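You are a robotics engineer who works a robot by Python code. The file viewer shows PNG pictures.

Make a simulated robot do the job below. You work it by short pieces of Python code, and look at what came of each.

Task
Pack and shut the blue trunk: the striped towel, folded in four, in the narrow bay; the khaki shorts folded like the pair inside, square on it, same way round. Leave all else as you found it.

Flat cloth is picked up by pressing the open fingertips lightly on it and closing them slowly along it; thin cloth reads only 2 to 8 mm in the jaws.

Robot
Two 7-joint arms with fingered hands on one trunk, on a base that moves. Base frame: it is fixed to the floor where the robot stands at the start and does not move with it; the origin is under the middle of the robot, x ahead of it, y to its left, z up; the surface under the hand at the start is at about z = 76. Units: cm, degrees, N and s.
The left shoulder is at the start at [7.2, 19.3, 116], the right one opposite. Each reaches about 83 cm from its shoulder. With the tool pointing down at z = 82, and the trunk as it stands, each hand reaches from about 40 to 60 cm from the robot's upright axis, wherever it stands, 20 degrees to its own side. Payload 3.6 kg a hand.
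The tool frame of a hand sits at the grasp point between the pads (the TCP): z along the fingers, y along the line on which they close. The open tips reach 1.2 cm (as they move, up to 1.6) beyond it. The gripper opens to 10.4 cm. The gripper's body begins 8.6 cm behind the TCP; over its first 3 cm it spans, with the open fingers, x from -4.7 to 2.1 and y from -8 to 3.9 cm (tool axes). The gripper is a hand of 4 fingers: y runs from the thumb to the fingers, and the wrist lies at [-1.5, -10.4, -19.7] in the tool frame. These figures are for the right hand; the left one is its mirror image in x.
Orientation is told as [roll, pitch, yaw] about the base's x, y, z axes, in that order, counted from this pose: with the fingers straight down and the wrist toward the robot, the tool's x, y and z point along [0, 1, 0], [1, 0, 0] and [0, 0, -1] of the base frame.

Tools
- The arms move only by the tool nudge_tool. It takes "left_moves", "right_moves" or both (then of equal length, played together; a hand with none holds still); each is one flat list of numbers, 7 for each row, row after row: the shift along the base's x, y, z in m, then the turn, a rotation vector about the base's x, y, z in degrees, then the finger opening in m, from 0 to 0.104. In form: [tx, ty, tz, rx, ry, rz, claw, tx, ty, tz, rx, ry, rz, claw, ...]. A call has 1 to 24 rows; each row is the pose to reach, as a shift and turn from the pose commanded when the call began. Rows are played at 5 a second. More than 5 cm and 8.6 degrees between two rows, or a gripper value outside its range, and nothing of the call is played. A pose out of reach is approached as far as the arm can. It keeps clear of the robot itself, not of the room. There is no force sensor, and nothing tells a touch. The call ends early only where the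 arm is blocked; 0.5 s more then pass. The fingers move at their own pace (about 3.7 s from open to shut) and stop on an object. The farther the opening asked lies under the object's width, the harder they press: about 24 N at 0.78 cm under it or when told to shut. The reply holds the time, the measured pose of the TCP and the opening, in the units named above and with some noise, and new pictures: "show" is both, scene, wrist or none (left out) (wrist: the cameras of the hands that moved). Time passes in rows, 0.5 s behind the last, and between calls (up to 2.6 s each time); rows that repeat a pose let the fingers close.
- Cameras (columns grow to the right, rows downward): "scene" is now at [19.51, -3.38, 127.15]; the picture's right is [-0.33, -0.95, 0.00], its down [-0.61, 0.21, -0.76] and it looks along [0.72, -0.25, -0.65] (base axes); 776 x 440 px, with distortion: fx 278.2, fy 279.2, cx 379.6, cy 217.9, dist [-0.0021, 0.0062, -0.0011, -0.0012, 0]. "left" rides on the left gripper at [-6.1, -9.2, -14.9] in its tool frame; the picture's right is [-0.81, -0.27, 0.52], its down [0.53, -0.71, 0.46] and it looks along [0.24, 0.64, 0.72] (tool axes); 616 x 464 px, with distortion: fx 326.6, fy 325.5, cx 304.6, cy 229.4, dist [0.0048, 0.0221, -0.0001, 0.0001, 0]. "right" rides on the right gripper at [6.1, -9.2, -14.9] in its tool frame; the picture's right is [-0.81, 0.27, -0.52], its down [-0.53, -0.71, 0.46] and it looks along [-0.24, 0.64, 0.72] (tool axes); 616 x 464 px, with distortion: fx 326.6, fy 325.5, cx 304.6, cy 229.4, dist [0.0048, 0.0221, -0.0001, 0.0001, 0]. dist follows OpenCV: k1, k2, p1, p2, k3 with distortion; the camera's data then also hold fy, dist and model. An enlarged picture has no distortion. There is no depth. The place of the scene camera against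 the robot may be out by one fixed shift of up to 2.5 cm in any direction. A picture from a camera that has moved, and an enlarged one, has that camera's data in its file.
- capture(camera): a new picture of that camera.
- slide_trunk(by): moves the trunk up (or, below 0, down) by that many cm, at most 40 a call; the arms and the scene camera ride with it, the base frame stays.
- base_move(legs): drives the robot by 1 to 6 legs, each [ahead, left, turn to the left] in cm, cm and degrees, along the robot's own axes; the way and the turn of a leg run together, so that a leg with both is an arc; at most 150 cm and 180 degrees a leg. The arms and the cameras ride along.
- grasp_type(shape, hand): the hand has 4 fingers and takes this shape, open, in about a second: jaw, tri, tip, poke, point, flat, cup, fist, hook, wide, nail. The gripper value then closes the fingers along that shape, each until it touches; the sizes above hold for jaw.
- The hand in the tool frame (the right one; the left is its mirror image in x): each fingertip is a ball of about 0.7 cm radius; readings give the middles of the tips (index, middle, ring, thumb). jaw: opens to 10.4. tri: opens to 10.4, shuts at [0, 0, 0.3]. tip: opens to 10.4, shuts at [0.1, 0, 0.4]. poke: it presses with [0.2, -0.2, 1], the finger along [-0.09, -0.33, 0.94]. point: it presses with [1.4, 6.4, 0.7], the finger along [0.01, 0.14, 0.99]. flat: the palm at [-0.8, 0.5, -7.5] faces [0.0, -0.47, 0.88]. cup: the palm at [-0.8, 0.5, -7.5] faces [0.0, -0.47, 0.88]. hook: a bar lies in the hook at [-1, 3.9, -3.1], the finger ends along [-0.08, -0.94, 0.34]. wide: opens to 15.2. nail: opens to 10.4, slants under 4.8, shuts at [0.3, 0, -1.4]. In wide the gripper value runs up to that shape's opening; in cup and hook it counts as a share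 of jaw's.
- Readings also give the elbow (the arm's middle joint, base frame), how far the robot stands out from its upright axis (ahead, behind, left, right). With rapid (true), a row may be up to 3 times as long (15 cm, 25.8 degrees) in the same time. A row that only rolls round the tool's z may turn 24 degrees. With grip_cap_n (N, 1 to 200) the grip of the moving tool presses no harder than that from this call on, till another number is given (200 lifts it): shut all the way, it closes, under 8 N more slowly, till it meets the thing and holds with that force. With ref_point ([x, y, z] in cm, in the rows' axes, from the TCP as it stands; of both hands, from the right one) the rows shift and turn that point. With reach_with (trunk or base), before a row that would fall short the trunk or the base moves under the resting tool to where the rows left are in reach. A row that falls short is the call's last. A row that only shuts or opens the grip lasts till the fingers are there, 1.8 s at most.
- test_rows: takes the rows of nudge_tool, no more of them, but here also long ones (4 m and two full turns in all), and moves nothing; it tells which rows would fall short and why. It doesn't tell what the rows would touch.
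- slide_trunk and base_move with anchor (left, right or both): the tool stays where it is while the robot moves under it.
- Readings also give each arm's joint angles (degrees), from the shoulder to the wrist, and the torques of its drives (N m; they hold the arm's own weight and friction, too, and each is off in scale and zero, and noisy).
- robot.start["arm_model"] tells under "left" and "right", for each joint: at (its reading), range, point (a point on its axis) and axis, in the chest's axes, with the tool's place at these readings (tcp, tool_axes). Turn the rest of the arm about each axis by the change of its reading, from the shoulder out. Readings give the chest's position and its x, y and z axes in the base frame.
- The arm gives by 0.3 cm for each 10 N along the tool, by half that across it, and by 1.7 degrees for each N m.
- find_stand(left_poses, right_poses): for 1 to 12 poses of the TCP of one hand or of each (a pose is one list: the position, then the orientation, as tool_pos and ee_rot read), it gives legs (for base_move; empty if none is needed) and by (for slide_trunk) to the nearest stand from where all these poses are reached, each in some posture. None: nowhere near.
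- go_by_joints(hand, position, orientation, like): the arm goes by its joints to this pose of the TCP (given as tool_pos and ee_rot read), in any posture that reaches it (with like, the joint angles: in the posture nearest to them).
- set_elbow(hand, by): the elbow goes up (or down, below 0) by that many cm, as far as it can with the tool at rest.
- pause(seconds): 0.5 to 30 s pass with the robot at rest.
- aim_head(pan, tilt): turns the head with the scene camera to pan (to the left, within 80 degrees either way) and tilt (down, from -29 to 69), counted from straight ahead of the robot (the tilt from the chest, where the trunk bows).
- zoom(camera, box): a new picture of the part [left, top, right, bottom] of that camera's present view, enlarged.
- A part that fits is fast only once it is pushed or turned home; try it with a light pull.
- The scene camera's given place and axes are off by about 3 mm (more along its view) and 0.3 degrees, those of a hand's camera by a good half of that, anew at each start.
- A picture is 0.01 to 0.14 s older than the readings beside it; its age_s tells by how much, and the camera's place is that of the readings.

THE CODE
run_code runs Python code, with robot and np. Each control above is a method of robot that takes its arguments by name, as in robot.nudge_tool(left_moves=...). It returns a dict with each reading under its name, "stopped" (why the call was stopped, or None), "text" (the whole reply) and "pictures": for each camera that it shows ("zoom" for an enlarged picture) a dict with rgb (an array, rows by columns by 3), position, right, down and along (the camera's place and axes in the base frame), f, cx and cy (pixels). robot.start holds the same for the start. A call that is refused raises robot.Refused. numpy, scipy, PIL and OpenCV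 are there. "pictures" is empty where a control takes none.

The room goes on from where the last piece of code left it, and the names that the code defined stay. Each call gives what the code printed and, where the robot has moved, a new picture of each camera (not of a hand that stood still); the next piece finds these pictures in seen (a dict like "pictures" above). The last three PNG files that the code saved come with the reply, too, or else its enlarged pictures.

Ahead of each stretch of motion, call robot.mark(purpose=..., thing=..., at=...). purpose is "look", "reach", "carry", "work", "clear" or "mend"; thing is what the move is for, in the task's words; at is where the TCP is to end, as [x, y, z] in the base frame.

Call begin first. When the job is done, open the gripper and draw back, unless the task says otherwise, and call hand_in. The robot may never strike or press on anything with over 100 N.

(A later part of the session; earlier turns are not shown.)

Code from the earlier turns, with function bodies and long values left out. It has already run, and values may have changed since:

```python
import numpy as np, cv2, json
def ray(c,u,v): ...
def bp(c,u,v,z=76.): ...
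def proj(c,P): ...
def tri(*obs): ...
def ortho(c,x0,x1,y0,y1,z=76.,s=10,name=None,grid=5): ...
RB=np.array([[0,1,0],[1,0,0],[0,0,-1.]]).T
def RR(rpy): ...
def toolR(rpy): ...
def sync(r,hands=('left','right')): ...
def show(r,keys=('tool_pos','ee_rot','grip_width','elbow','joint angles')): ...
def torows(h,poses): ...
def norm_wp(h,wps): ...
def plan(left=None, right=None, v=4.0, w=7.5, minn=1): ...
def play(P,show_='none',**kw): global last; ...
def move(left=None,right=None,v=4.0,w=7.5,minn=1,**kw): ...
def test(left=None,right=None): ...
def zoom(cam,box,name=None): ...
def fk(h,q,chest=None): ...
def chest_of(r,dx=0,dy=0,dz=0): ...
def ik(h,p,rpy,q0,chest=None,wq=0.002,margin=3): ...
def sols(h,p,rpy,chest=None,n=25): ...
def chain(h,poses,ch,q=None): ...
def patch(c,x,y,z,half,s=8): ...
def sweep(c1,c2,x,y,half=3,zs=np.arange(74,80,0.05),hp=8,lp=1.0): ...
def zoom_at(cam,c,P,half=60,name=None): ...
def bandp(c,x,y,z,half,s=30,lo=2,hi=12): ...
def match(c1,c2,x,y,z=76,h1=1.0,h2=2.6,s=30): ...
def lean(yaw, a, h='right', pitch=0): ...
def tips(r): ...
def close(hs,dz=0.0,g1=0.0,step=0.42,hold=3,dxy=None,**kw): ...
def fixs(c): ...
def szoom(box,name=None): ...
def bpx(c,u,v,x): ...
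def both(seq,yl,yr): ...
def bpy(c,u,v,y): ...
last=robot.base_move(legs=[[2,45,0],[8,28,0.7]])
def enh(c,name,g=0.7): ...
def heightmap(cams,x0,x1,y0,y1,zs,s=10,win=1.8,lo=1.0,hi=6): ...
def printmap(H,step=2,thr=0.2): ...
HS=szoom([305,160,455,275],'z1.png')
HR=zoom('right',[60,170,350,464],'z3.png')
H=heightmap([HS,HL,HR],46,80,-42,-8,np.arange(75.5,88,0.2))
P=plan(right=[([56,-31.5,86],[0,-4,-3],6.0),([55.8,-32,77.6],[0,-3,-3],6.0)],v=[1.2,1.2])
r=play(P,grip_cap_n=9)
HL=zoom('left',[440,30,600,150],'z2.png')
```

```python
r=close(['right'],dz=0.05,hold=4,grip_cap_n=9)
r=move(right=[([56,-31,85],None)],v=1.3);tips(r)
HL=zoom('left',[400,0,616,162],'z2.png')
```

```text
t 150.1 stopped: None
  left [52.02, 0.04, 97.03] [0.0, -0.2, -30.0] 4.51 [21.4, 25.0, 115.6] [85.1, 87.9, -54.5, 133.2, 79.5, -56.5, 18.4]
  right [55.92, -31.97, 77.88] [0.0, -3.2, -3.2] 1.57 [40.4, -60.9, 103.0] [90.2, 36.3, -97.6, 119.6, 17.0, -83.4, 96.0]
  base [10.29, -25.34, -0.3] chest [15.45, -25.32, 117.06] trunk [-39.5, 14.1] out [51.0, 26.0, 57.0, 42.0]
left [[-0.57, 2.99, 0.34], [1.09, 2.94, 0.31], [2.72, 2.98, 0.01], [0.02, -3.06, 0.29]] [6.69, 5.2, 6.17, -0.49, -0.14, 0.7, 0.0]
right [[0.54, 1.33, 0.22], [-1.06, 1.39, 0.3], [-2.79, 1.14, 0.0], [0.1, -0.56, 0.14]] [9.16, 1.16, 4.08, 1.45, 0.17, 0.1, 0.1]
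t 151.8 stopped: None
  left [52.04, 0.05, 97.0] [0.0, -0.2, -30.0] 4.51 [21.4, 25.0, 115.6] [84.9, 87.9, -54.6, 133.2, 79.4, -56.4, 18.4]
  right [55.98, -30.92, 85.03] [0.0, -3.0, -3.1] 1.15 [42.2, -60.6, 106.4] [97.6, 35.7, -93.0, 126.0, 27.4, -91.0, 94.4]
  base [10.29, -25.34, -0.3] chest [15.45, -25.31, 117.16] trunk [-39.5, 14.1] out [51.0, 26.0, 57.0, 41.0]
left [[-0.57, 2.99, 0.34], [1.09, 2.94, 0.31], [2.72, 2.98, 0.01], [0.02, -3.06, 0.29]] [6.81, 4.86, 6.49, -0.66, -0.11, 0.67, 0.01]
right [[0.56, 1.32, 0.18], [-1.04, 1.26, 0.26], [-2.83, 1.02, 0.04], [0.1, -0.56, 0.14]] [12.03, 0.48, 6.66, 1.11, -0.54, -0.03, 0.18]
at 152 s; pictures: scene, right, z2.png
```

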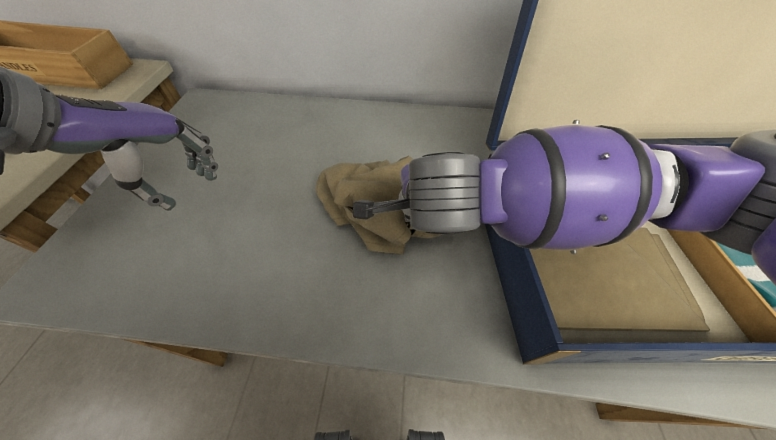

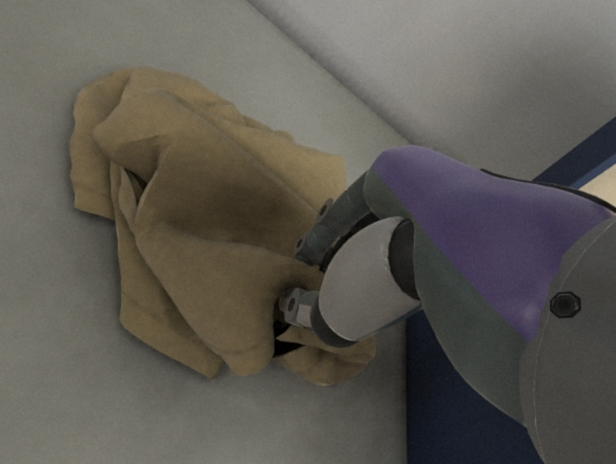

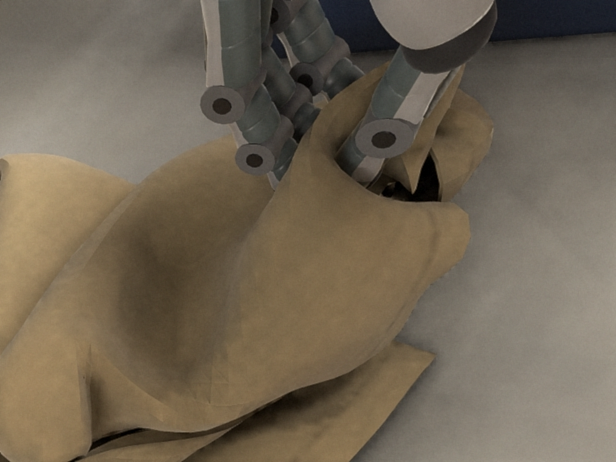

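```python
Lw=[([52,6,99],[0,-10,-25]),([54,12,101],[0,-20,-20])];Rw=[([62,-25,103],[0,-20,5]),([70,-18,126],[0,-45,15])]
t=test(Lw,Rw)
if 'every row' in t['text']:
    robot.mark(purpose='work',thing='khaki shorts',at=[70,-18,126])
    r=move(Lw,Rw,v=2.6);tips(r)
    last=robot.aim_head(pan=3,tilt=36)
    Z=szoom([270,20,500,350],'z1.png')
```

```text
every row is in reach
left fingertips at the last pose, as now bent (base frame): [[56.6, 10.4, 101.6], [57.2, 12.0, 101.6], [57.6, 13.6, 102.0], [51.4, 13.0, 99.6]]
right fingertips at the last pose, as now bent (base frame): [[71.0, -17.1, 126.7], [71.3, -18.8, 126.6], [71.4, -20.5, 126.6], [69.6, -18.0, 125.5]]
t 156.0 stopped: None
  left [54.05, 12.03, 101.0] [-0.2, -20.0, -19.8] 4.51 [11.0, 24.2, 121.0] [89.3, 110.0, -68.3, 124.4, 102.8, -22.8, -9.5]
  right [70.0, -17.93, 126.0] [-0.3, -44.8, 15.1] 0.98 [46.6, -52.1, 123.6] [131.4, 18.8, -73.4, 103.9, 29.9, -77.5, 70.7]
  base [10.29, -25.34, -0.3] chest [15.48, -25.31, 117.05] trunk [-39.5, 14.1] out [63.0, 26.0, 56.0, 33.0]
left [[-0.57, 2.99, 0.34], [1.09, 2.94, 0.31], [2.72, 2.98, 0.01], [0.02, -3.06, 0.29]] [3.66, 6.05, 6.92, -1.36, 0.12, 0.86, 0.02]
right [[0.66, 1.22, 0.33], [-1.04, 1.26, 0.26], [-2.82, 0.77, 0.0], [0.12, -0.57, 0.21]] [15.35, 1.04, 8.01, -2.04, -1.33, 0.66, 0.25]
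at 157 s; pictures: scene, right, left, z1.png
```

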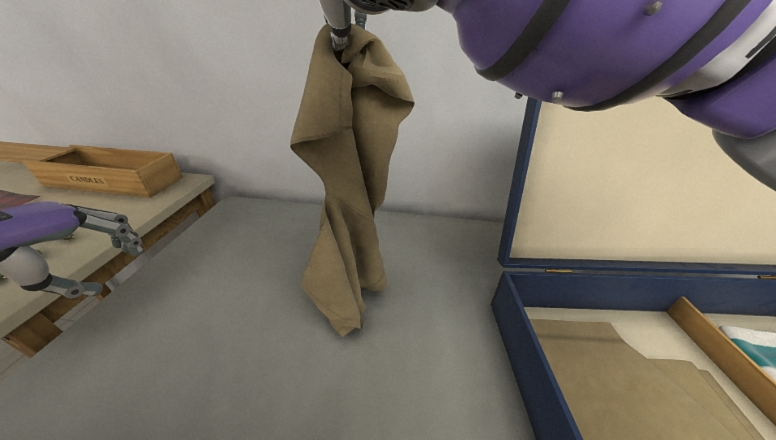

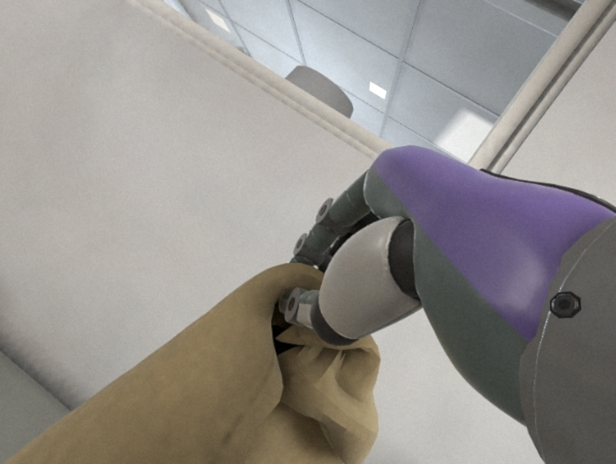

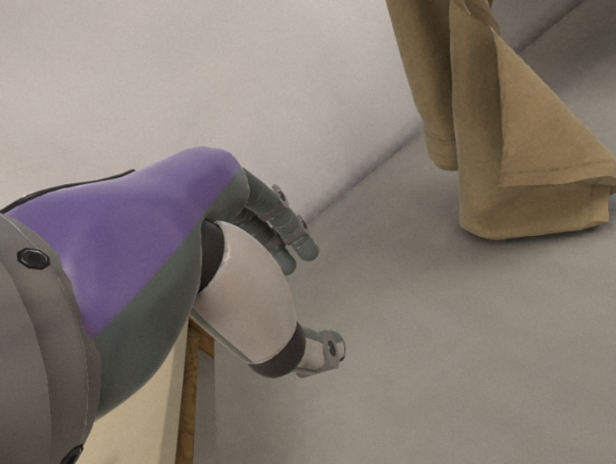

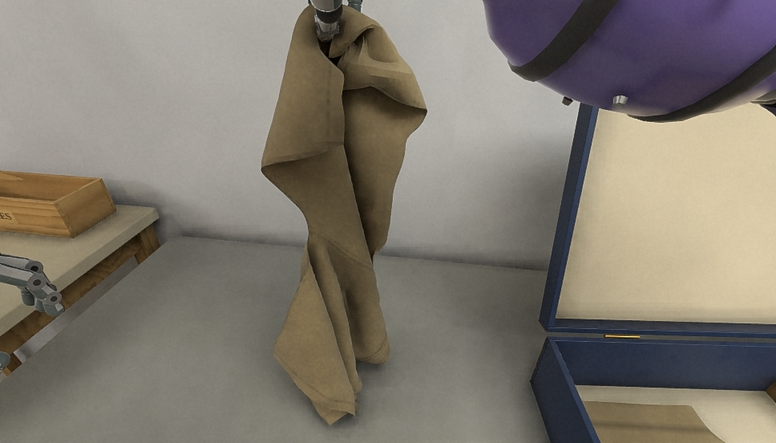

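```python
S15=fixs(seen['scene']);L15=seen['left'];R15=seen['right']
A=szoom([250,15,460,135]);enh(A,'z1.png')
B=szoom([250,120,460,240]);enh(B,'z2.png')
C=szoom([250,225,460,345]);enh(C,'z3.png')
```

```text
at 161 s; pictures: z1.png, z2.png, z3.png
```

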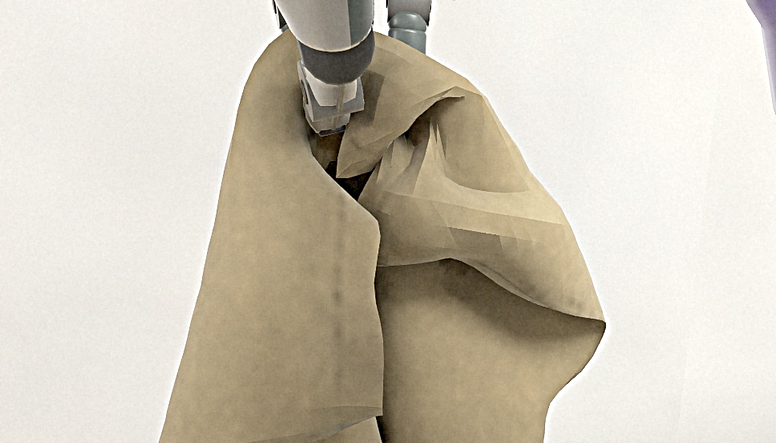

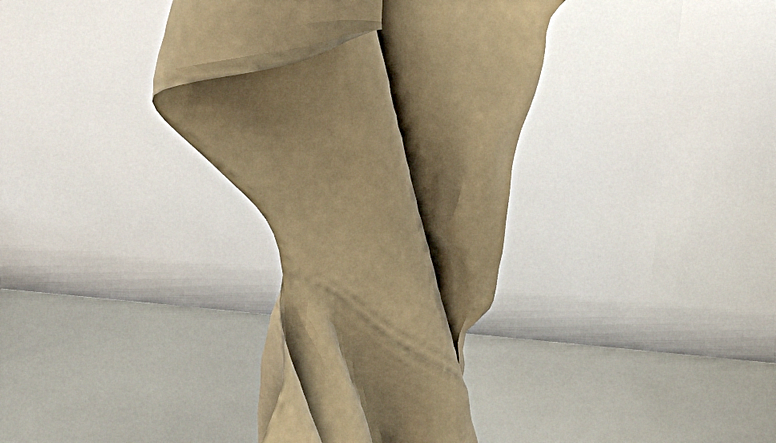

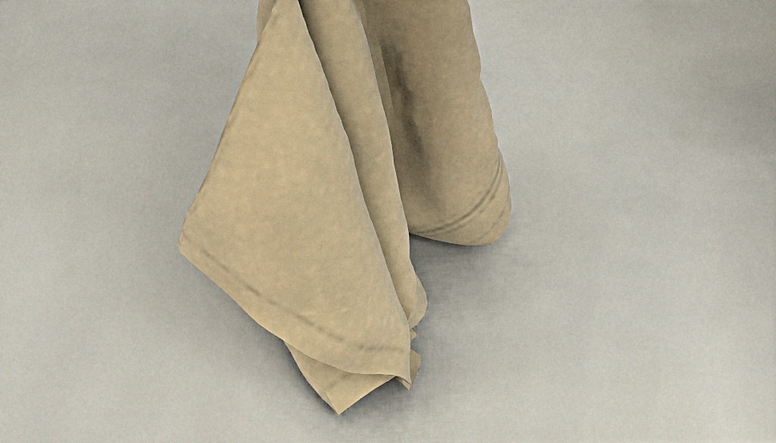

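```python
D=zoom('right',[170,250,430,464]);enh(D,'z1.png')
E=zoom('left',[340,0,616,250]);enh(E,'z2.png')
```

```text
at 161 s; pictures: z1.png, z2.png
```

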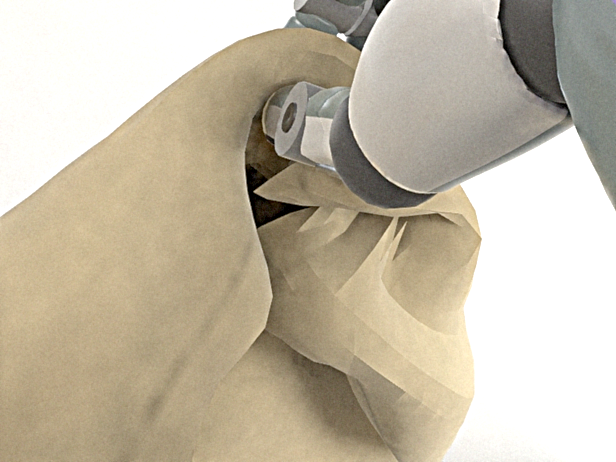

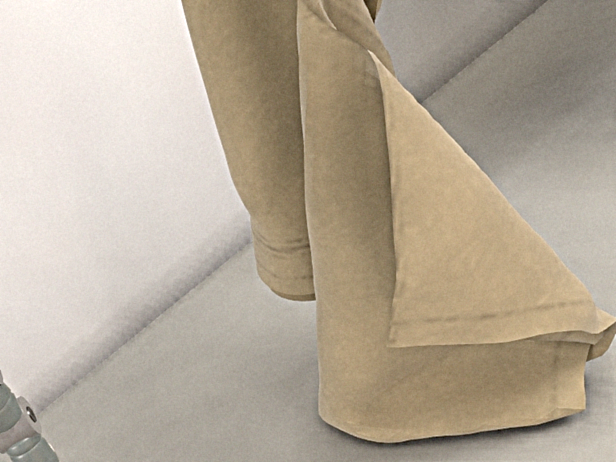

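```python
print('A inner',tri((C,180,248),(E,388,346)))
print('A outer',tri((C,339,414),(E,585,408)))
print('crotch',tri((B,283,272),(E,372,50)))
for uv in [(420,237),(455,243),(490,244),(509,215)]:
    for uv2 in [(258,280),(285,298),(314,300)]:
        p,e=tri((C,*uv),(E,*uv2))
        if e[0]<0.8: print(uv,uv2,p,e)
```

```text
A inner (array([62.49, -8.68, 87.51]), [0.74, 0.74])
A outer (array([ 59.6 , -16.27,  76.83]), [0.05, 0.05])
crotch (array([ 66.05, -15.17, 102.96]), [2.32, 2.32])
at 161 s; pictures: none, as the robot has not moved
```

```python
Rw=[([72,-18,138],[0,-55,15])]
t=test(None,Rw)
if 'every row' in t['text']:
    robot.mark(purpose='work',thing='khaki shorts',at=[72,-18,138])
    r=move(None,Rw,v=2.0);tips(r)
    L15=robot.capture(camera='left')['pictures']['left']
    C=szoom([240,130,480,330]);enh(C,'z1.png')
    E=zoom('left',[340,0,616,250]);enh(E,'z2.png')
```

```text
every row is in reach
right fingertips at the last pose, as now bent (base frame): [[72.8, -17.2, 138.8], [73.2, -18.8, 138.8], [73.2, -20.6, 138.6], [71.8, -17.9, 137.4]]
t 162.9 stopped: None
  left [54.06, 12.04, 100.96] [-0.2, -19.9, -19.8] 4.51 [11.0, 24.2, 121.1] [89.2, 109.9, -68.5, 124.3, 102.7, -22.6, -9.5]
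  right [72.05, -17.91, 138.04] [0.4, -55.1, 14.5] 0.98 [45.7, -50.3, 127.7] [138.5, 15.1, -68.5, 91.1, 28.8, -70.4, 64.4]
  base [10.29, -25.34, -0.3] chest [15.46, -25.31, 117.14] trunk [-39.5, 14.1] out [64.0, 26.0, 56.0, 32.0]
left [[-0.57, 2.99, 0.34], [1.09, 2.94, 0.31], [2.72, 2.98, 0.01], [0.02, -3.06, 0.29]] [3.54, 5.67, 6.45, -1.01, 0.1, 0.88, 0.02]
right [[0.66, 1.22, 0.33], [-1.04, 1.26, 0.26], [-2.82, 0.77, 0.0], [0.12, -0.57, 0.21]] [15.44, 1.54, 7.23, -1.94, -1.18, 0.74, 0.28]
at 163 s; pictures: scene, right, z1.png, z2.png
```

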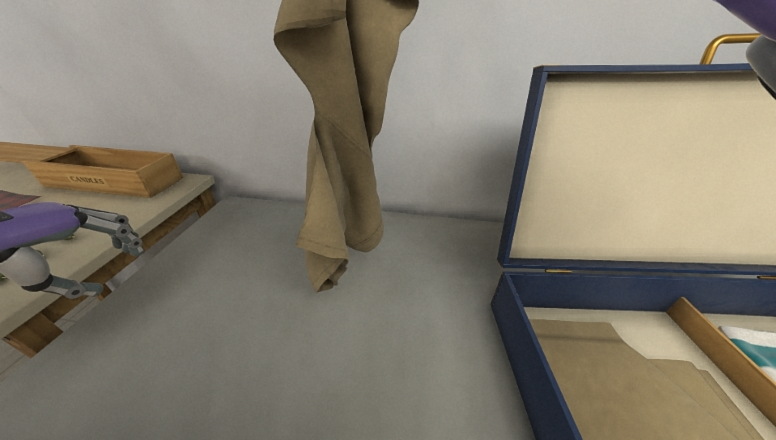

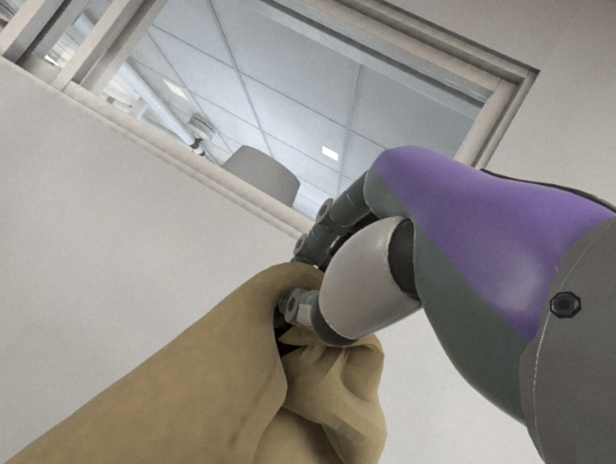

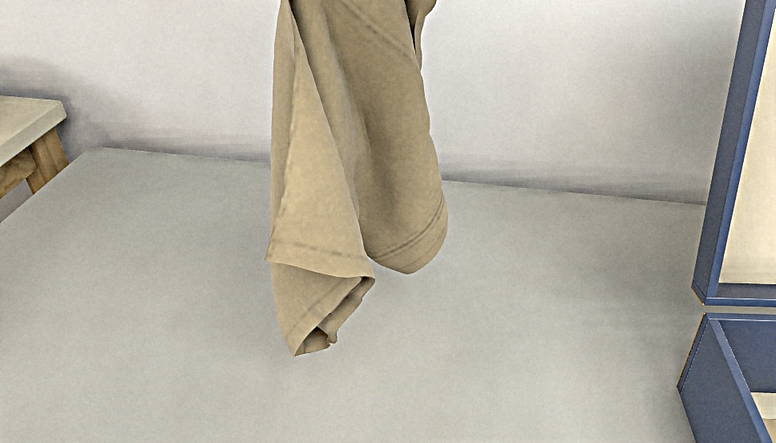

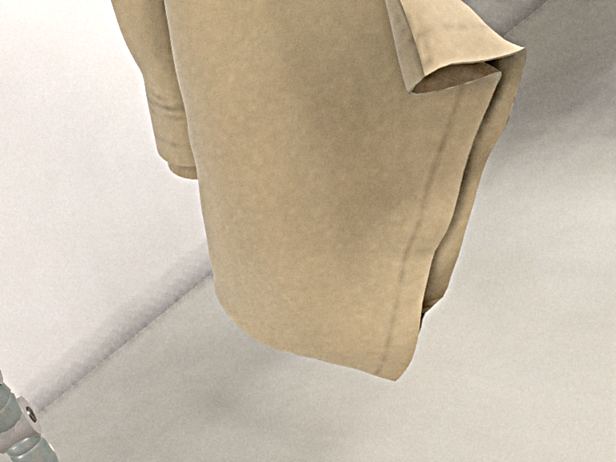

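```python
print('A outer',tri((C,295,356),(E,396,380)))
print('A inner?',tri((C,268,260),(E,413,92)),tri((C,268,260),(E,525,48)))
print('hem kink',tri((C,365,277),(E,502,72)),tri((C,374,279),(E,525,48)))
print('rear hem',tri((C,330,346),(E,425,312)),tri((C,338,328),(E,443,298)))
C2=szoom([285,225,395,300]);enh(C2,'z1.png')
H=heightmap([C,E],60,84,-24,-6,np.arange(76,100,0.5)) if 0 else None
def depth_along(c1,c2,uv,rng=(20,90),half=14):
    o,d=ray(c1,*uv); best=(-1,None)
    g1=cv2.GaussianBlur(c1['rgb'].astype(np.float32).mean(2),(0,0),1.2); g2=cv2.GaussianBlur(c2['rgb'].astype(np.float32).mean(2),(0,0),1.2)
    return o,d
for uv in [(218,300),(300,355),(420,250),(460,180)]:
    print(uv,[bpy(E,*uv,y).round(1) for y in (-12,-15)])
```

```text
A outer (array([ 66.26, -10.75,  82.21]), [0.04, 0.04])
A inner? (array([ 60.52, -12.46,  99.83]), [0.26, 0.26]) (array([ 57.54, -13.51, 100.96]), [0.95, 0.95])
hem kink (array([ 61.87, -18.79,  96.89]), [0.01, 0.01]) (array([ 61.21, -19.56,  97.4 ]), [0.04, 0.04])
rear hem (array([ 65.87, -14.33,  84.74]), [0.25, 0.25]) (array([ 65.87, -15.16,  85.81]), [0.64, 0.64])
(218, 300) [array([ 84.1, -12. ,  85. ]), array([ 90. , -15. ,  81.4])]
(300, 355) [array([ 76.6, -12. ,  80.3]), array([ 81.6, -15. ,  76.2])]
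(420, 250) [array([ 62.5, -12. ,  91.8]), array([ 65.6, -15. ,  89.2])]
(460, 180) [array([ 59.4, -12. ,  95.9]), array([ 62. , -15. ,  93.8])]
at 166 s; pictures: z1.png
```

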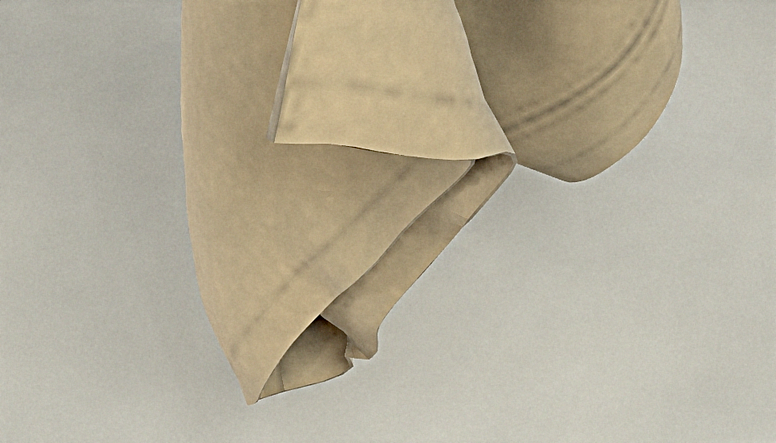

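```python
RLa=RR([0,-78,0])*RR([0,0,-90])
print(RLa.as_matrix()@RB)
Lw=[([56,-6,93],RR([0,-55,0])*RR([0,0,-60]),9),([60,-12.8,89],RLa,9),([68.8,-12.8,88.5],RLa,9)]
t=test(Lw,[([72,-18,141.5],None)]*3)
q=last['left_joint angles']
for p,R,g in Lw:
    q,e,ea=ik('left',p,R.as_euler('xyz',degrees=True),q); pts=fk('left',q)[2]; print(q.round(0),round(e,1),round(ea,1),pts[3].round(0),pts[5].round(0))
```

```text
[[ 2.07911691e-01 -1.11022302e-16  9.78147601e-01]
 [ 1.11022302e-16 -1.00000000e+00 -1.66533454e-16]
 [ 9.78147601e-01  1.66533454e-16 -2.07911691e-01]]
every row is in reach
left fingertips at the last pose, as now bent (base frame): [[69.1, -15.8, 87.8], [69.4, -15.8, 89.5], [69.4, -15.8, 91.1], [69.1, -9.7, 88.4]]
right fingertips at the last pose, as now bent (base frame): [[72.8, -17.2, 142.3], [73.3, -18.8, 142.2], [73.2, -20.6, 142.1], [71.8, -17.9, 140.9]]
[  81.   86.  -89.  138.  133.   27. -113.] 0.0 0.0 [ 22.  25. 113.] [ 38.   4. 101.]
[  82.   66.  -97.  127.  125.   33. -147.] 0.0 0.0 [ 30.  21. 107.] [41. -2. 95.]
[  86.   58.  -92.  109.  125.   23. -139.] 0.0 0.0 [ 34.  19. 106.] [50. -2. 94.]
at 169 s; pictures: scene
```

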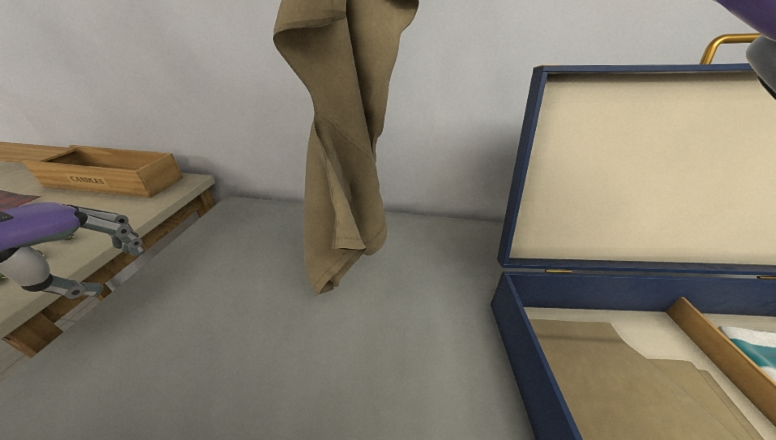

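```python
robot.mark(purpose='reach',thing='khaki shorts',at=[68.8,-12.8,88.5])
r=move([([56,-4,93],RR([0,-55,0])*RR([0,0,-60]),9),([59.5,-12.5,88],RLa,9)],[([72,-18,140],None),([72,-18,141.5],None)],v=3)
r=robot.pause(seconds=1.0)
S16=fixs(robot.capture(camera='scene')['pictures']['scene']);L16=robot.capture(camera='left')['pictures']['left']
C=szoom([265,200,405,310]);enh(C,'z1.png')
```

```text
t 172.2 stopped: None
  left [59.49, -12.49, 87.97] [78.0, 0.2, -89.7] 8.9 [33.5, 20.2, 110.6] [105.7, 61.7, -126.9, 126.0, -60.1, -44.3, 44.6]
  right [72.05, -17.94, 141.5] [0.5, -55.1, 14.4] 0.98 [44.9, -49.4, 129.8] [142.9, 13.6, -68.0, 85.1, 33.2, -68.8, 61.4]
  base [10.29, -25.34, -0.3] chest [15.48, -25.32, 117.08] trunk [-39.5, 14.1] out [64.0, 26.0, 53.0, 31.0]
at 173 s; pictures: scene, right, left, z1.png
```

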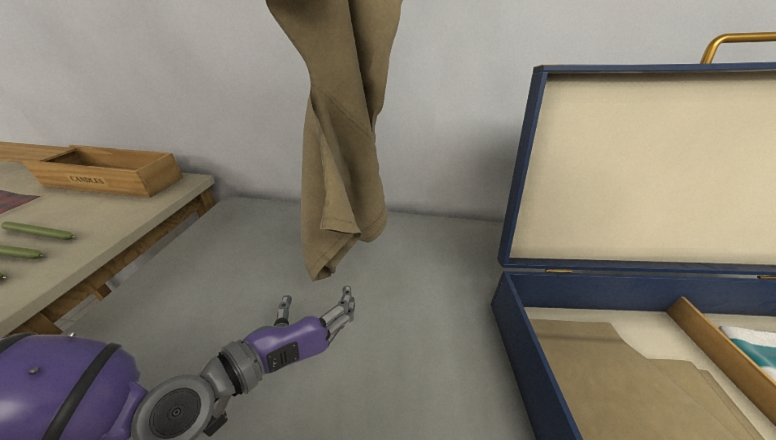

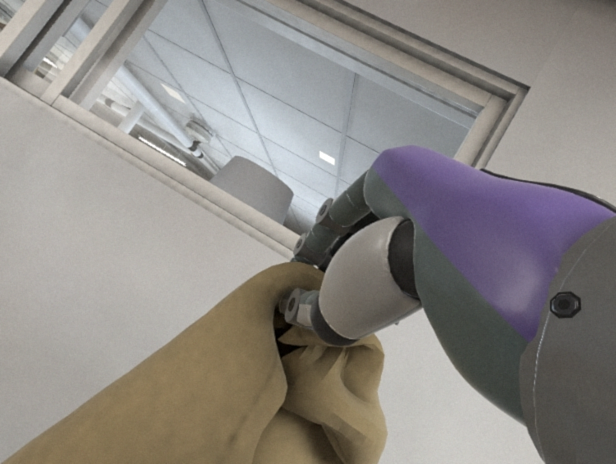

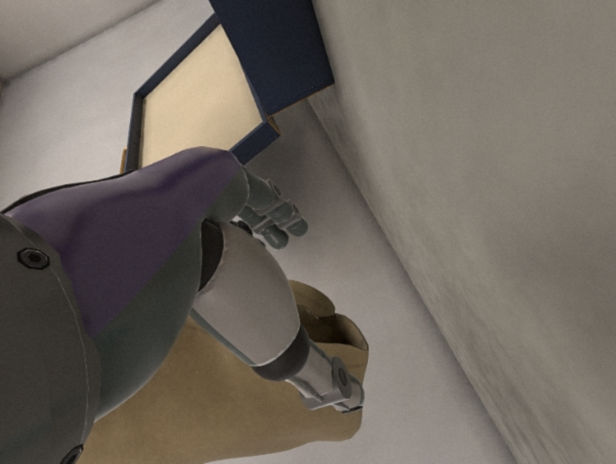

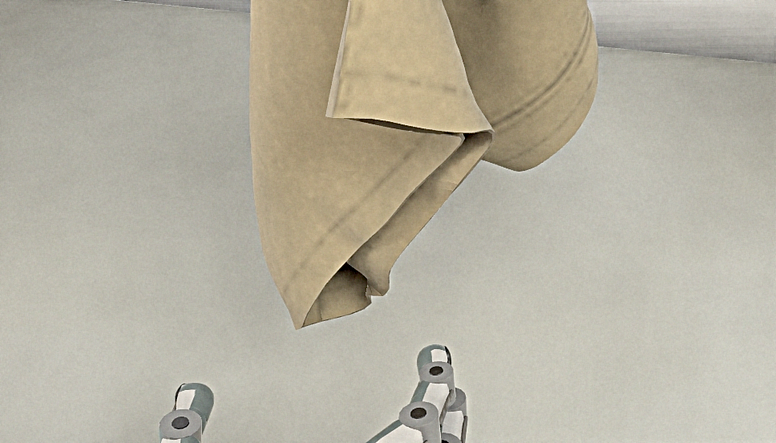

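```python
p,e=tri((C,298,329),(L16,369,351));print(p,e, tri((C,370,305),(L16,336,314)))
if max(e)<0.7:
    tgt=p+[3.0,-1.6,2.6]
    r=move([(tgt,None,9)],v=2)
    r=close(['left'],step=0.6,hold=4,grip_cap_n=9)
    C=szoom([265,200,405,310]);enh(C,'z1.png')
```

```text
[ 65.16 -10.3   86.47] [0.21, 0.21] (array([ 65.78, -13.79,  87.67]), [0.21, 0.21])
t 175.0 stopped: None
  left [68.16, -11.85, 89.02] [77.9, 0.1, -89.8] 8.9 [35.9, 18.5, 110.8] [106.3, 56.9, -117.7, 111.3, -60.3, -32.5, 54.2]
  right [72.02, -17.93, 141.5] [0.4, -55.1, 14.5] 0.98 [44.9, -49.5, 129.9] [142.8, 13.6, -68.1, 85.3, 33.0, -68.8, 61.6]
  base [10.29, -25.34, -0.3] chest [15.44, -25.31, 117.18] trunk [-39.5, 14.1] out [64.0, 26.0, 51.0, 31.0]
t 180.3 stopped: None
  left [68.19, -11.85, 89.02] [77.9, 0.1, -89.7] 0.87 [35.9, 18.5, 110.8] [106.3, 56.9, -117.7, 111.3, -60.2, -32.6, 54.1]
  right [72.05, -17.94, 141.5] [0.5, -55.1, 14.4] 0.98 [44.9, -49.5, 129.9] [142.8, 13.6, -68.1, 85.3, 33.0, -68.8, 61.6]
  base [10.29, -25.34, -0.3] chest [15.46, -25.32, 117.18] trunk [-39.5, 14.1] out [64.0, 26.0, 51.0, 31.0]
left [[-0.52, 1.1, 0.36], [1.11, 1.23, 0.33], [2.7, 0.99, 0.0], [-0.1, -0.48, 0.12]] [11.62, 1.01, 5.87, 1.44, -0.39, -0.71, 0.01]
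right [[0.66, 1.22, 0.33], [-1.06, 1.27, 0.4], [-2.82, 0.77, 0.0], [0.12, -0.71, 0.28]] [15.83, 1.87, 6.96, -2.58, -1.07, 0.79, 0.19]
at 180 s; pictures: scene, left, z1.png
```

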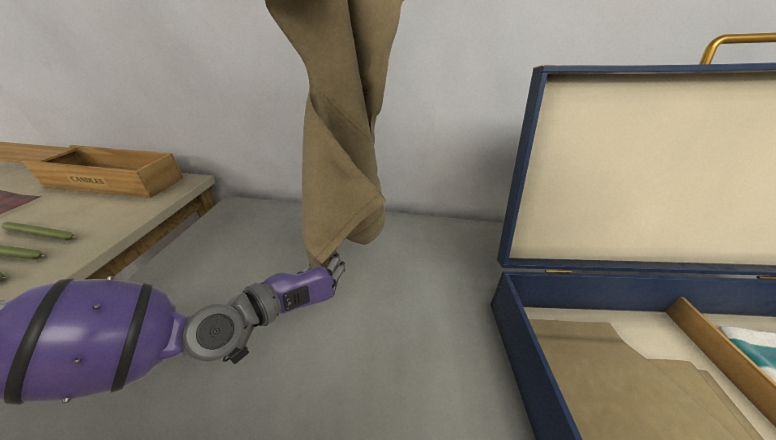

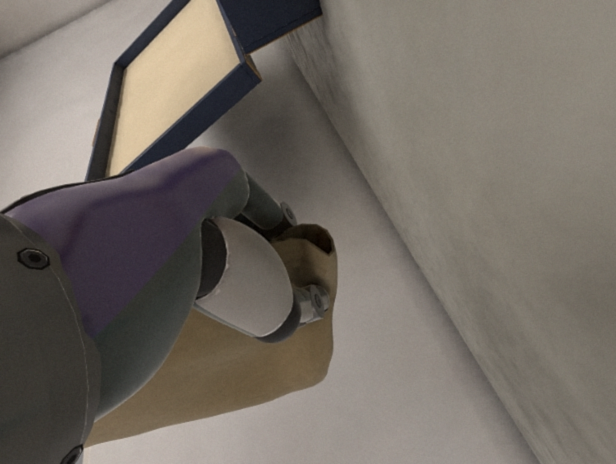

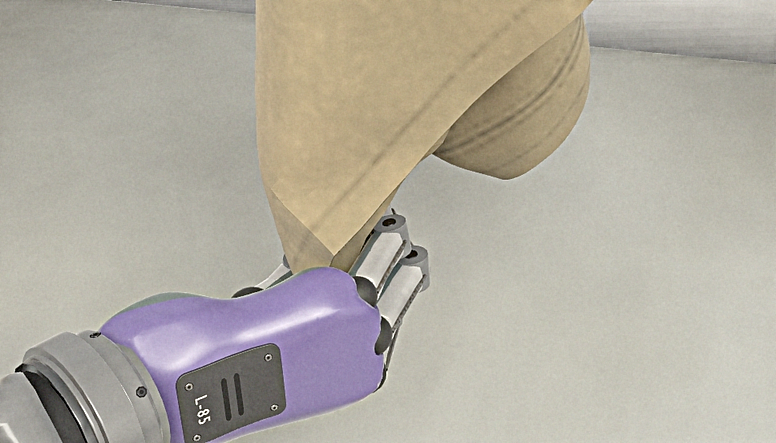

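```python
Lw=[([66,1,103],RR([0,-62,0])*RR([0,0,-55])),([68,8,130],[0,-50,-15])];Rw=[([72,-22,137],[0,-55,10]),([69,-32,130],[0,-50,10])]
t=test(Lw,Rw)
if 'every row' in t['text']:
    robot.mark(purpose='work',thing='khaki shorts',at=[68,-12,130])
    r=move(Lw,Rw,v=2.6);tips(r)
    r=robot.pause(seconds=0.6)
    Z=szoom([130,0,510,330]);enh(Z,'z1.png')
```

```text
every row is in reach
left fingertips at the last pose, as now bent (base frame): [[68.8, 7.2, 130.5], [69.1, 8.9, 130.5], [69.0, 10.5, 130.4], [67.8, 8.0, 129.6]]
right fingertips at the last pose, as now bent (base frame): [[69.9, -31.2, 130.7], [70.3, -32.9, 130.7], [70.0, -34.7, 130.6], [68.7, -31.9, 129.3]]
t 186.4 stopped: None
  left [68.05, 8.05, 130.0] [-0.2, -50.0, -15.1] 0.53 [24.1, 24.3, 120.1] [145.6, 81.3, -85.1, 105.1, 80.8, -34.4, 19.8]
  right [69.0, -31.93, 129.99] [0.3, -50.1, 10.0] 0.98 [41.6, -63.0, 122.9] [130.8, 40.6, -67.8, 116.8, 33.0, -74.6, 66.6]
  base [10.29, -25.34, -0.3] chest [15.43, -25.32, 117.33] trunk [-39.5, 14.1] out [62.0, 26.0, 56.0, 45.0]
left [[-0.63, 0.99, 0.44], [1.13, 0.86, 0.36], [2.63, 0.52, 0.02], [0.0, -0.39, 0.09]] [8.99, -5.01, 7.16, -1.37, -0.32, 1.31, 0.06]
right [[0.66, 1.22, 0.33], [-1.06, 1.27, 0.4], [-2.82, 0.77, 0.0], [0.11, -0.67, 0.23]] [13.17, -0.62, 7.1, -3.16, -1.1, 0.41, 0.2]
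at 187 s; pictures: scene, right, left, z1.png
```

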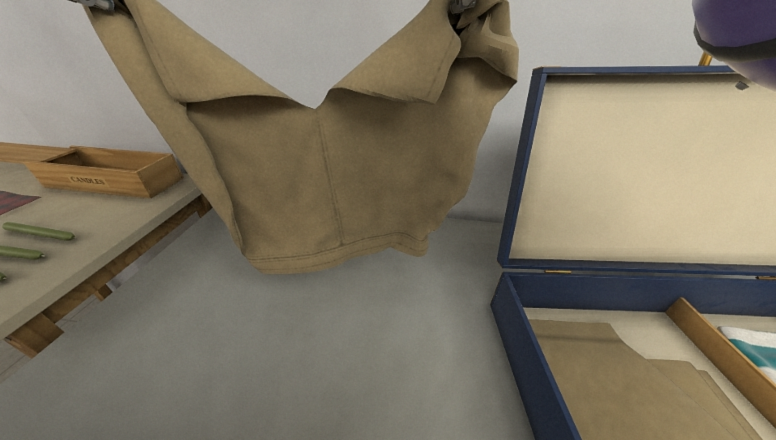

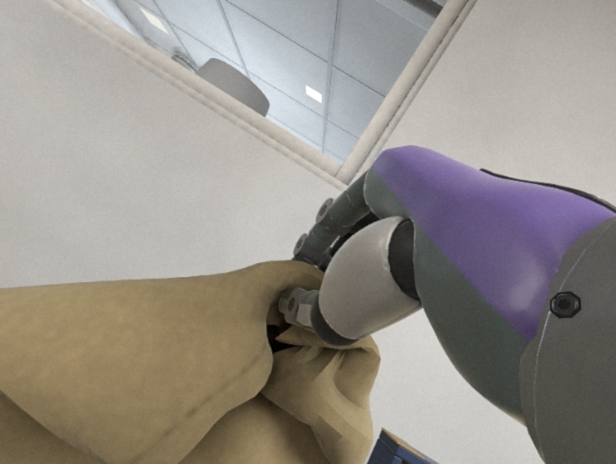

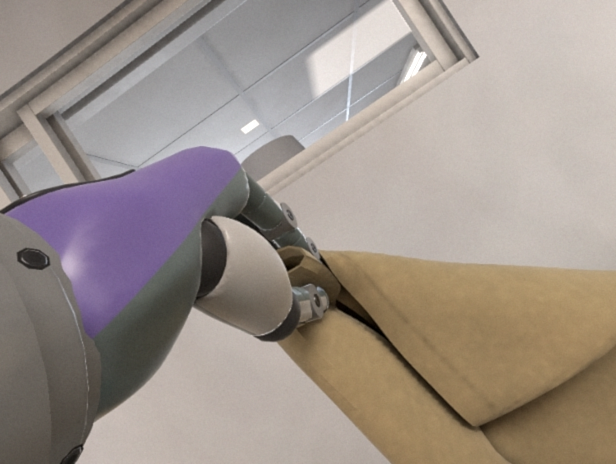

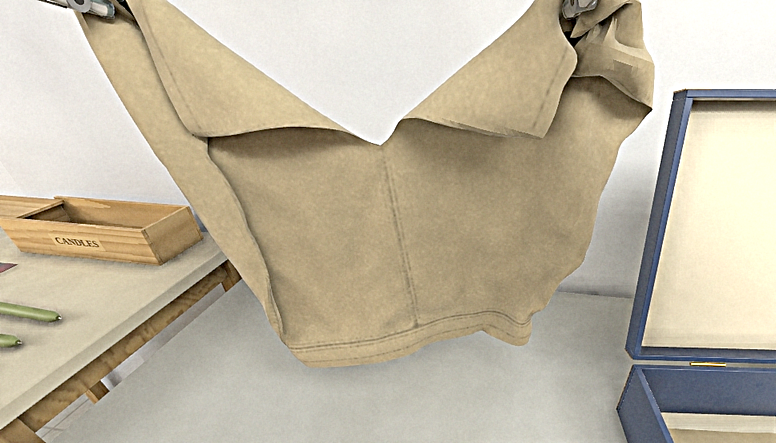

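```python
for uv in [(300,362),(350,367),(415,350),(525,345),(383,146)]: print(uv,[bpx(Z,*uv,x).round(1) for x in (69,73)])
robot.mark(purpose='carry',thing='khaki shorts',at=[76,-2,126])
last=robot.base_move(legs=[[0,22,0]]); sync(last); show(last)
r=robot.pause(seconds=0.5)
Z2=szoom([130,0,510,330]);enh(Z2,'z1.png')
```

```text
(300, 362) [array([69. ,  2.9, 84.9]), array([73. ,  5.7, 80.5])]
(350, 367) [array([69. , -4.9, 84.2]), array([73. , -2.9, 79.7])]
(415, 350) [array([ 69. , -15.5,  88.4]), array([ 73. , -14.5,  84.3])]
(525, 345) [array([ 69. , -31.6,  90.1]), array([ 73. , -32.3,  86.3])]
(383, 146) [array([ 69. , -14.6, 117.7]), array([ 73. , -13.5, 116.6])]
t 189.9 stopped: None
  left [68.17, 29.14, 130.01] [0.1, -50.1, -15.3] 0.53 [24.2, 45.5, 120.0] [145.5, 81.4, -85.2, 105.2, 80.5, -34.2, 19.9]
  right [69.14, -10.8, 130.02] [0.3, -50.1, 9.9] 0.98 [41.7, -41.7, 122.9] [130.8, 40.5, -67.8, 116.7, 33.0, -74.6, 66.6]
  base [10.13, -4.53, -0.5] chest [15.55, -4.17, 117.33] trunk [-39.7, 13.9] out [62.0, 26.0, 56.0, 45.0]
at 191 s; pictures: scene, right, left, z1.png
```

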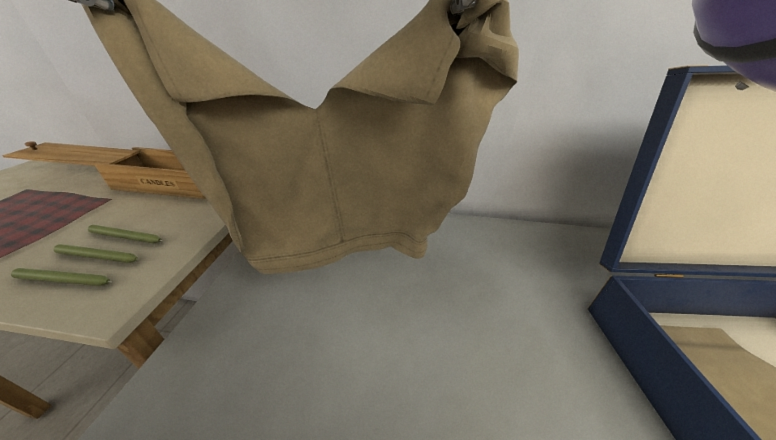

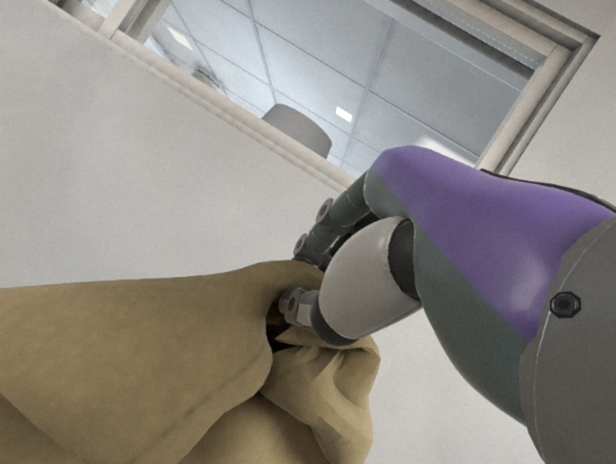

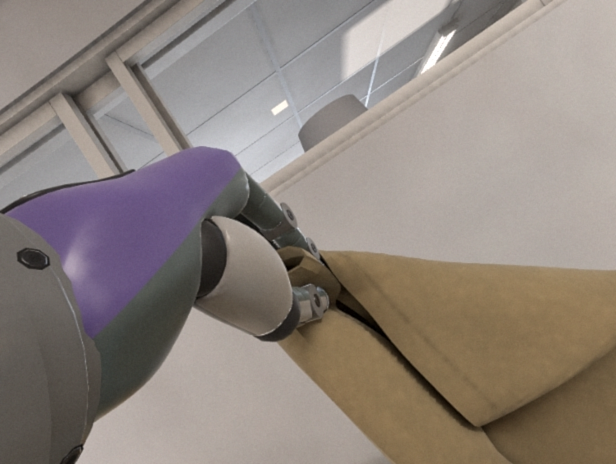

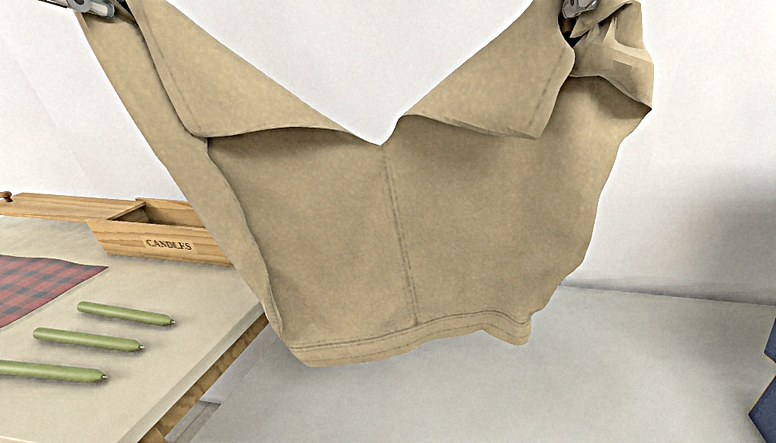

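```python
Lw=[([78,21,126.5],[0,-45,-15]),([72.5,21,121.5],[0,-40,-15]),([54,21,102],[0,-15,-15]),([44,21,88],[0,0,-20])]
Rw=[([78,-20,122],[0,-45,10]),([72.5,-20,117],[0,-40,10]),([54,-20,98],[0,-15,10]),([44,-20,85],[0,0,20])]
t=test(Lw,Rw)
if 'every row' in t['text']:
    robot.mark(purpose='work',thing='khaki shorts',at=[44,0,86])
    r=move(Lw,Rw,v=[2.2,1.6,2.2,2.2]);tips(r)
    last=robot.aim_head(pan=0,tilt=50)
    Z=szoom([230,110,530,300]);enh(Z,'z1.png')
```

```text
left hand would fall short: row 4 (row 4: joint 4 at its end (1 is at the shoulder); short by 14.0 cm and 13.0 degrees; the last pose is in reach with the trunk moved by 5.0 cm; with reach_with the robot looks for a place from which the rows are in reach)
right hand would fall short: row 3, 4 (row 3: joint 4 at its end (1 is at the shoulder); short by 4.5 cm and 4.0 degrees; the last pose is in reach with the trunk moved by 5.0 cm; with reach_with the robot looks for a place from which the rows are in reach)
left fingertips at the last pose, as now bent (base frame): [[44.7, 20.2, 87.6], [45.2, 21.8, 87.7], [45.4, 23.5, 88.0], [43.6, 21.2, 87.9]]
right fingertips at the last pose, as now bent (base frame): [[44.9, -18.9, 84.7], [45.5, -20.5, 84.6], [45.7, -22.3, 85.0], [43.4, -20.0, 84.8]]
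at 193 s; pictures: scene
```

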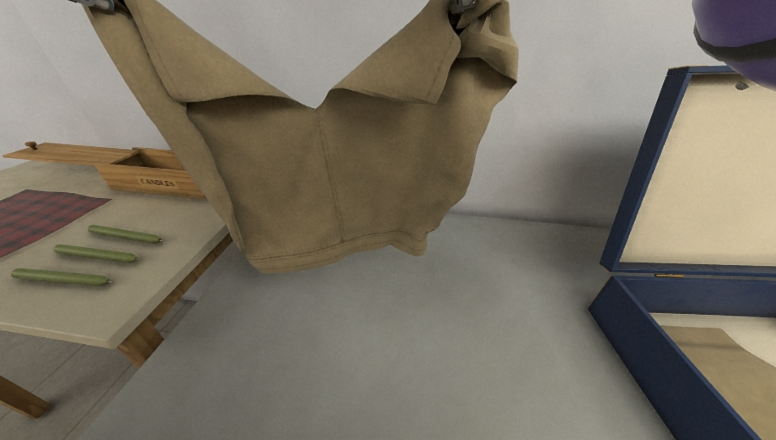

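```python
Lw=[([78,21,126.5],[0,-45,-15]),([72.5,21,121.5],[0,-40,-20]),([56,21,104],[0,-12,-45]),([46,21,88],[0,0,-65])]
Rw=[([78,-20,122],[0,-45,10]),([72.5,-20,117],[0,-40,20]),([56,-20,100],[0,-12,45]),([46,-20,85],[0,0,65])]
t=test(Lw,Rw)
if 'every row' in t['text']:
    robot.mark(purpose='work',thing='khaki shorts',at=[46,0,86])
    r=move(Lw,Rw,v=[2.2,1.6,2.2,2.2]);tips(r)
    last=robot.aim_head(pan=0,tilt=50)
    Z=szoom([230,110,530,300]);enh(Z,'z1.png')
```

```text
every row is in reach
left fingertips at the last pose, as now bent (base frame): [[45.9, 19.9, 87.6], [47.4, 20.7, 87.7], [48.6, 21.8, 88.0], [45.8, 21.5, 87.9]]
right fingertips at the last pose, as now bent (base frame): [[45.9, -18.6, 84.7], [47.5, -19.3, 84.6], [48.9, -20.4, 85.0], [45.6, -20.4, 84.8]]
t 200.2 stopped: None
  left [45.98, 21.13, 88.01] [0.2, -0.2, -64.9] 0.53 [19.5, 46.5, 115.5] [112.1, 91.7, -102.2, 128.8, 100.7, -43.4, -38.0]
  right [46.0, -19.91, 85.05] [-0.1, -0.2, 64.9] 0.98 [26.9, -52.9, 112.6] [99.7, 75.6, -95.9, 133.9, 73.3, -39.1, -6.4]
  base [10.13, -4.49, -0.5] chest [15.54, -4.07, 117.28] trunk [-39.7, 13.9] out [41.0, 26.0, 57.0, 55.0]
left [[-0.63, 0.99, 0.44], [1.11, 0.82, 0.34], [2.73, 0.47, 0.12], [0.0, -0.39, 0.09]] [5.69, 1.04, 5.7, 0.25, 0.42, 0.53, -0.04]
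right [[0.66, 1.22, 0.33], [-1.09, 1.07, 0.33], [-2.82, 0.77, 0.0], [0.18, -0.62, 0.22]] [7.36, 2.82, 5.71, 0.87, 0.31, 0.61, 0.14]
at 201 s; pictures: scene, right, left, z1.png
```

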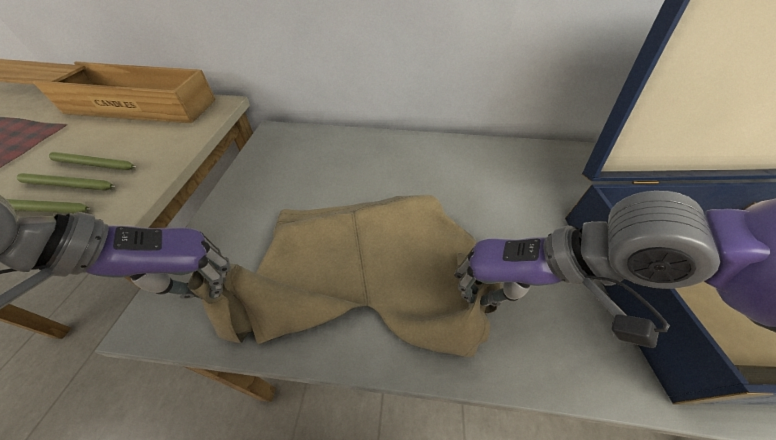

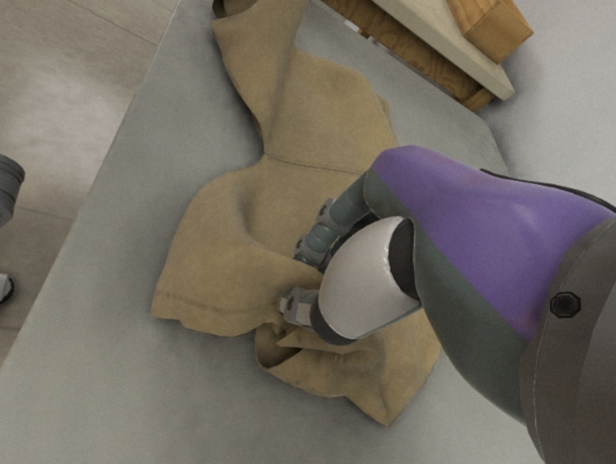

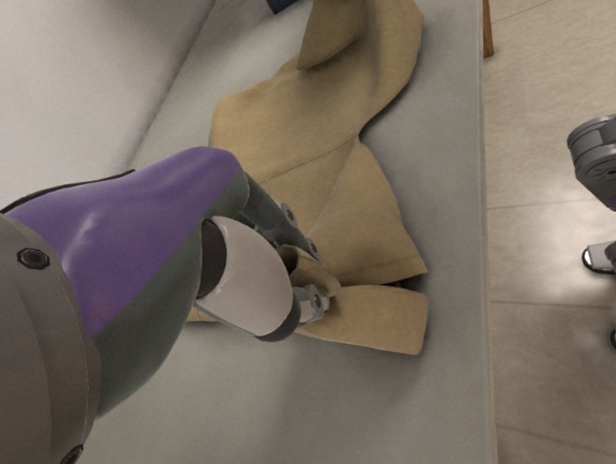

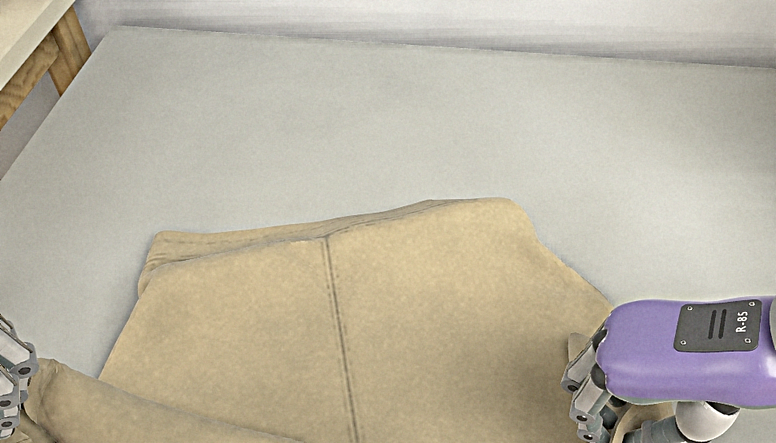

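```python
robot.mark(purpose='clear',thing='khaki shorts',at=[46,0,84])
r=move([([45,25,83],None,3.0),([45,25.5,84],None,6),([48,26,93],None,5)],[([45,-23,82],None,3.0),([45,-23.5,83],None,6),([48,-24,93],None,5)],v=[1.2,0.25,3])
robot.mark(purpose='reach',thing='khaki shorts',at=[74,0,90])
r=move([([74,26,91],[0,0,-35],5)],[([75,-22,91],[0,0,35],5)],v=4)
Z=szoom([180,150,540,370]);enh(Z,'z1.png')
```

```text
t 204.9 stopped: None
  left [47.96, 26.1, 93.01] [0.1, -0.2, -64.8] 5.04 [18.0, 46.5, 116.2] [113.4, 94.6, -92.3, 120.9, 113.2, -55.6, -47.8]
  right [47.95, -23.87, 93.03] [-0.1, -0.2, 64.9] 4.96 [23.9, -53.9, 115.1] [106.6, 82.4, -85.2, 131.9, 96.1, -50.3, -20.3]
  base [10.13, -4.49, -0.5] chest [15.54, -4.06, 117.28] trunk [-39.7, 13.9] out [44.0, 26.0, 57.0, 56.0]
t 207.1 stopped: None
  left [73.99, 26.13, 90.94] [0.0, 0.1, -35.0] 5.04 [38.2, 38.6, 114.8] [114.7, 54.0, -94.8, 70.1, 105.7, -47.4, -25.4]
  right [75.01, -21.8, 90.98] [0.2, -0.1, 35.0] 4.98 [41.8, -42.5, 113.2] [110.9, 42.7, -88.2, 76.4, 86.8, -48.4, -2.1]
  base [10.12, -4.49, -0.5] chest [15.55, -4.05, 117.34] trunk [-39.7, 13.9] out [72.0, 26.0, 50.0, 45.0]
at 207 s; pictures: scene, right, left, z1.png
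```

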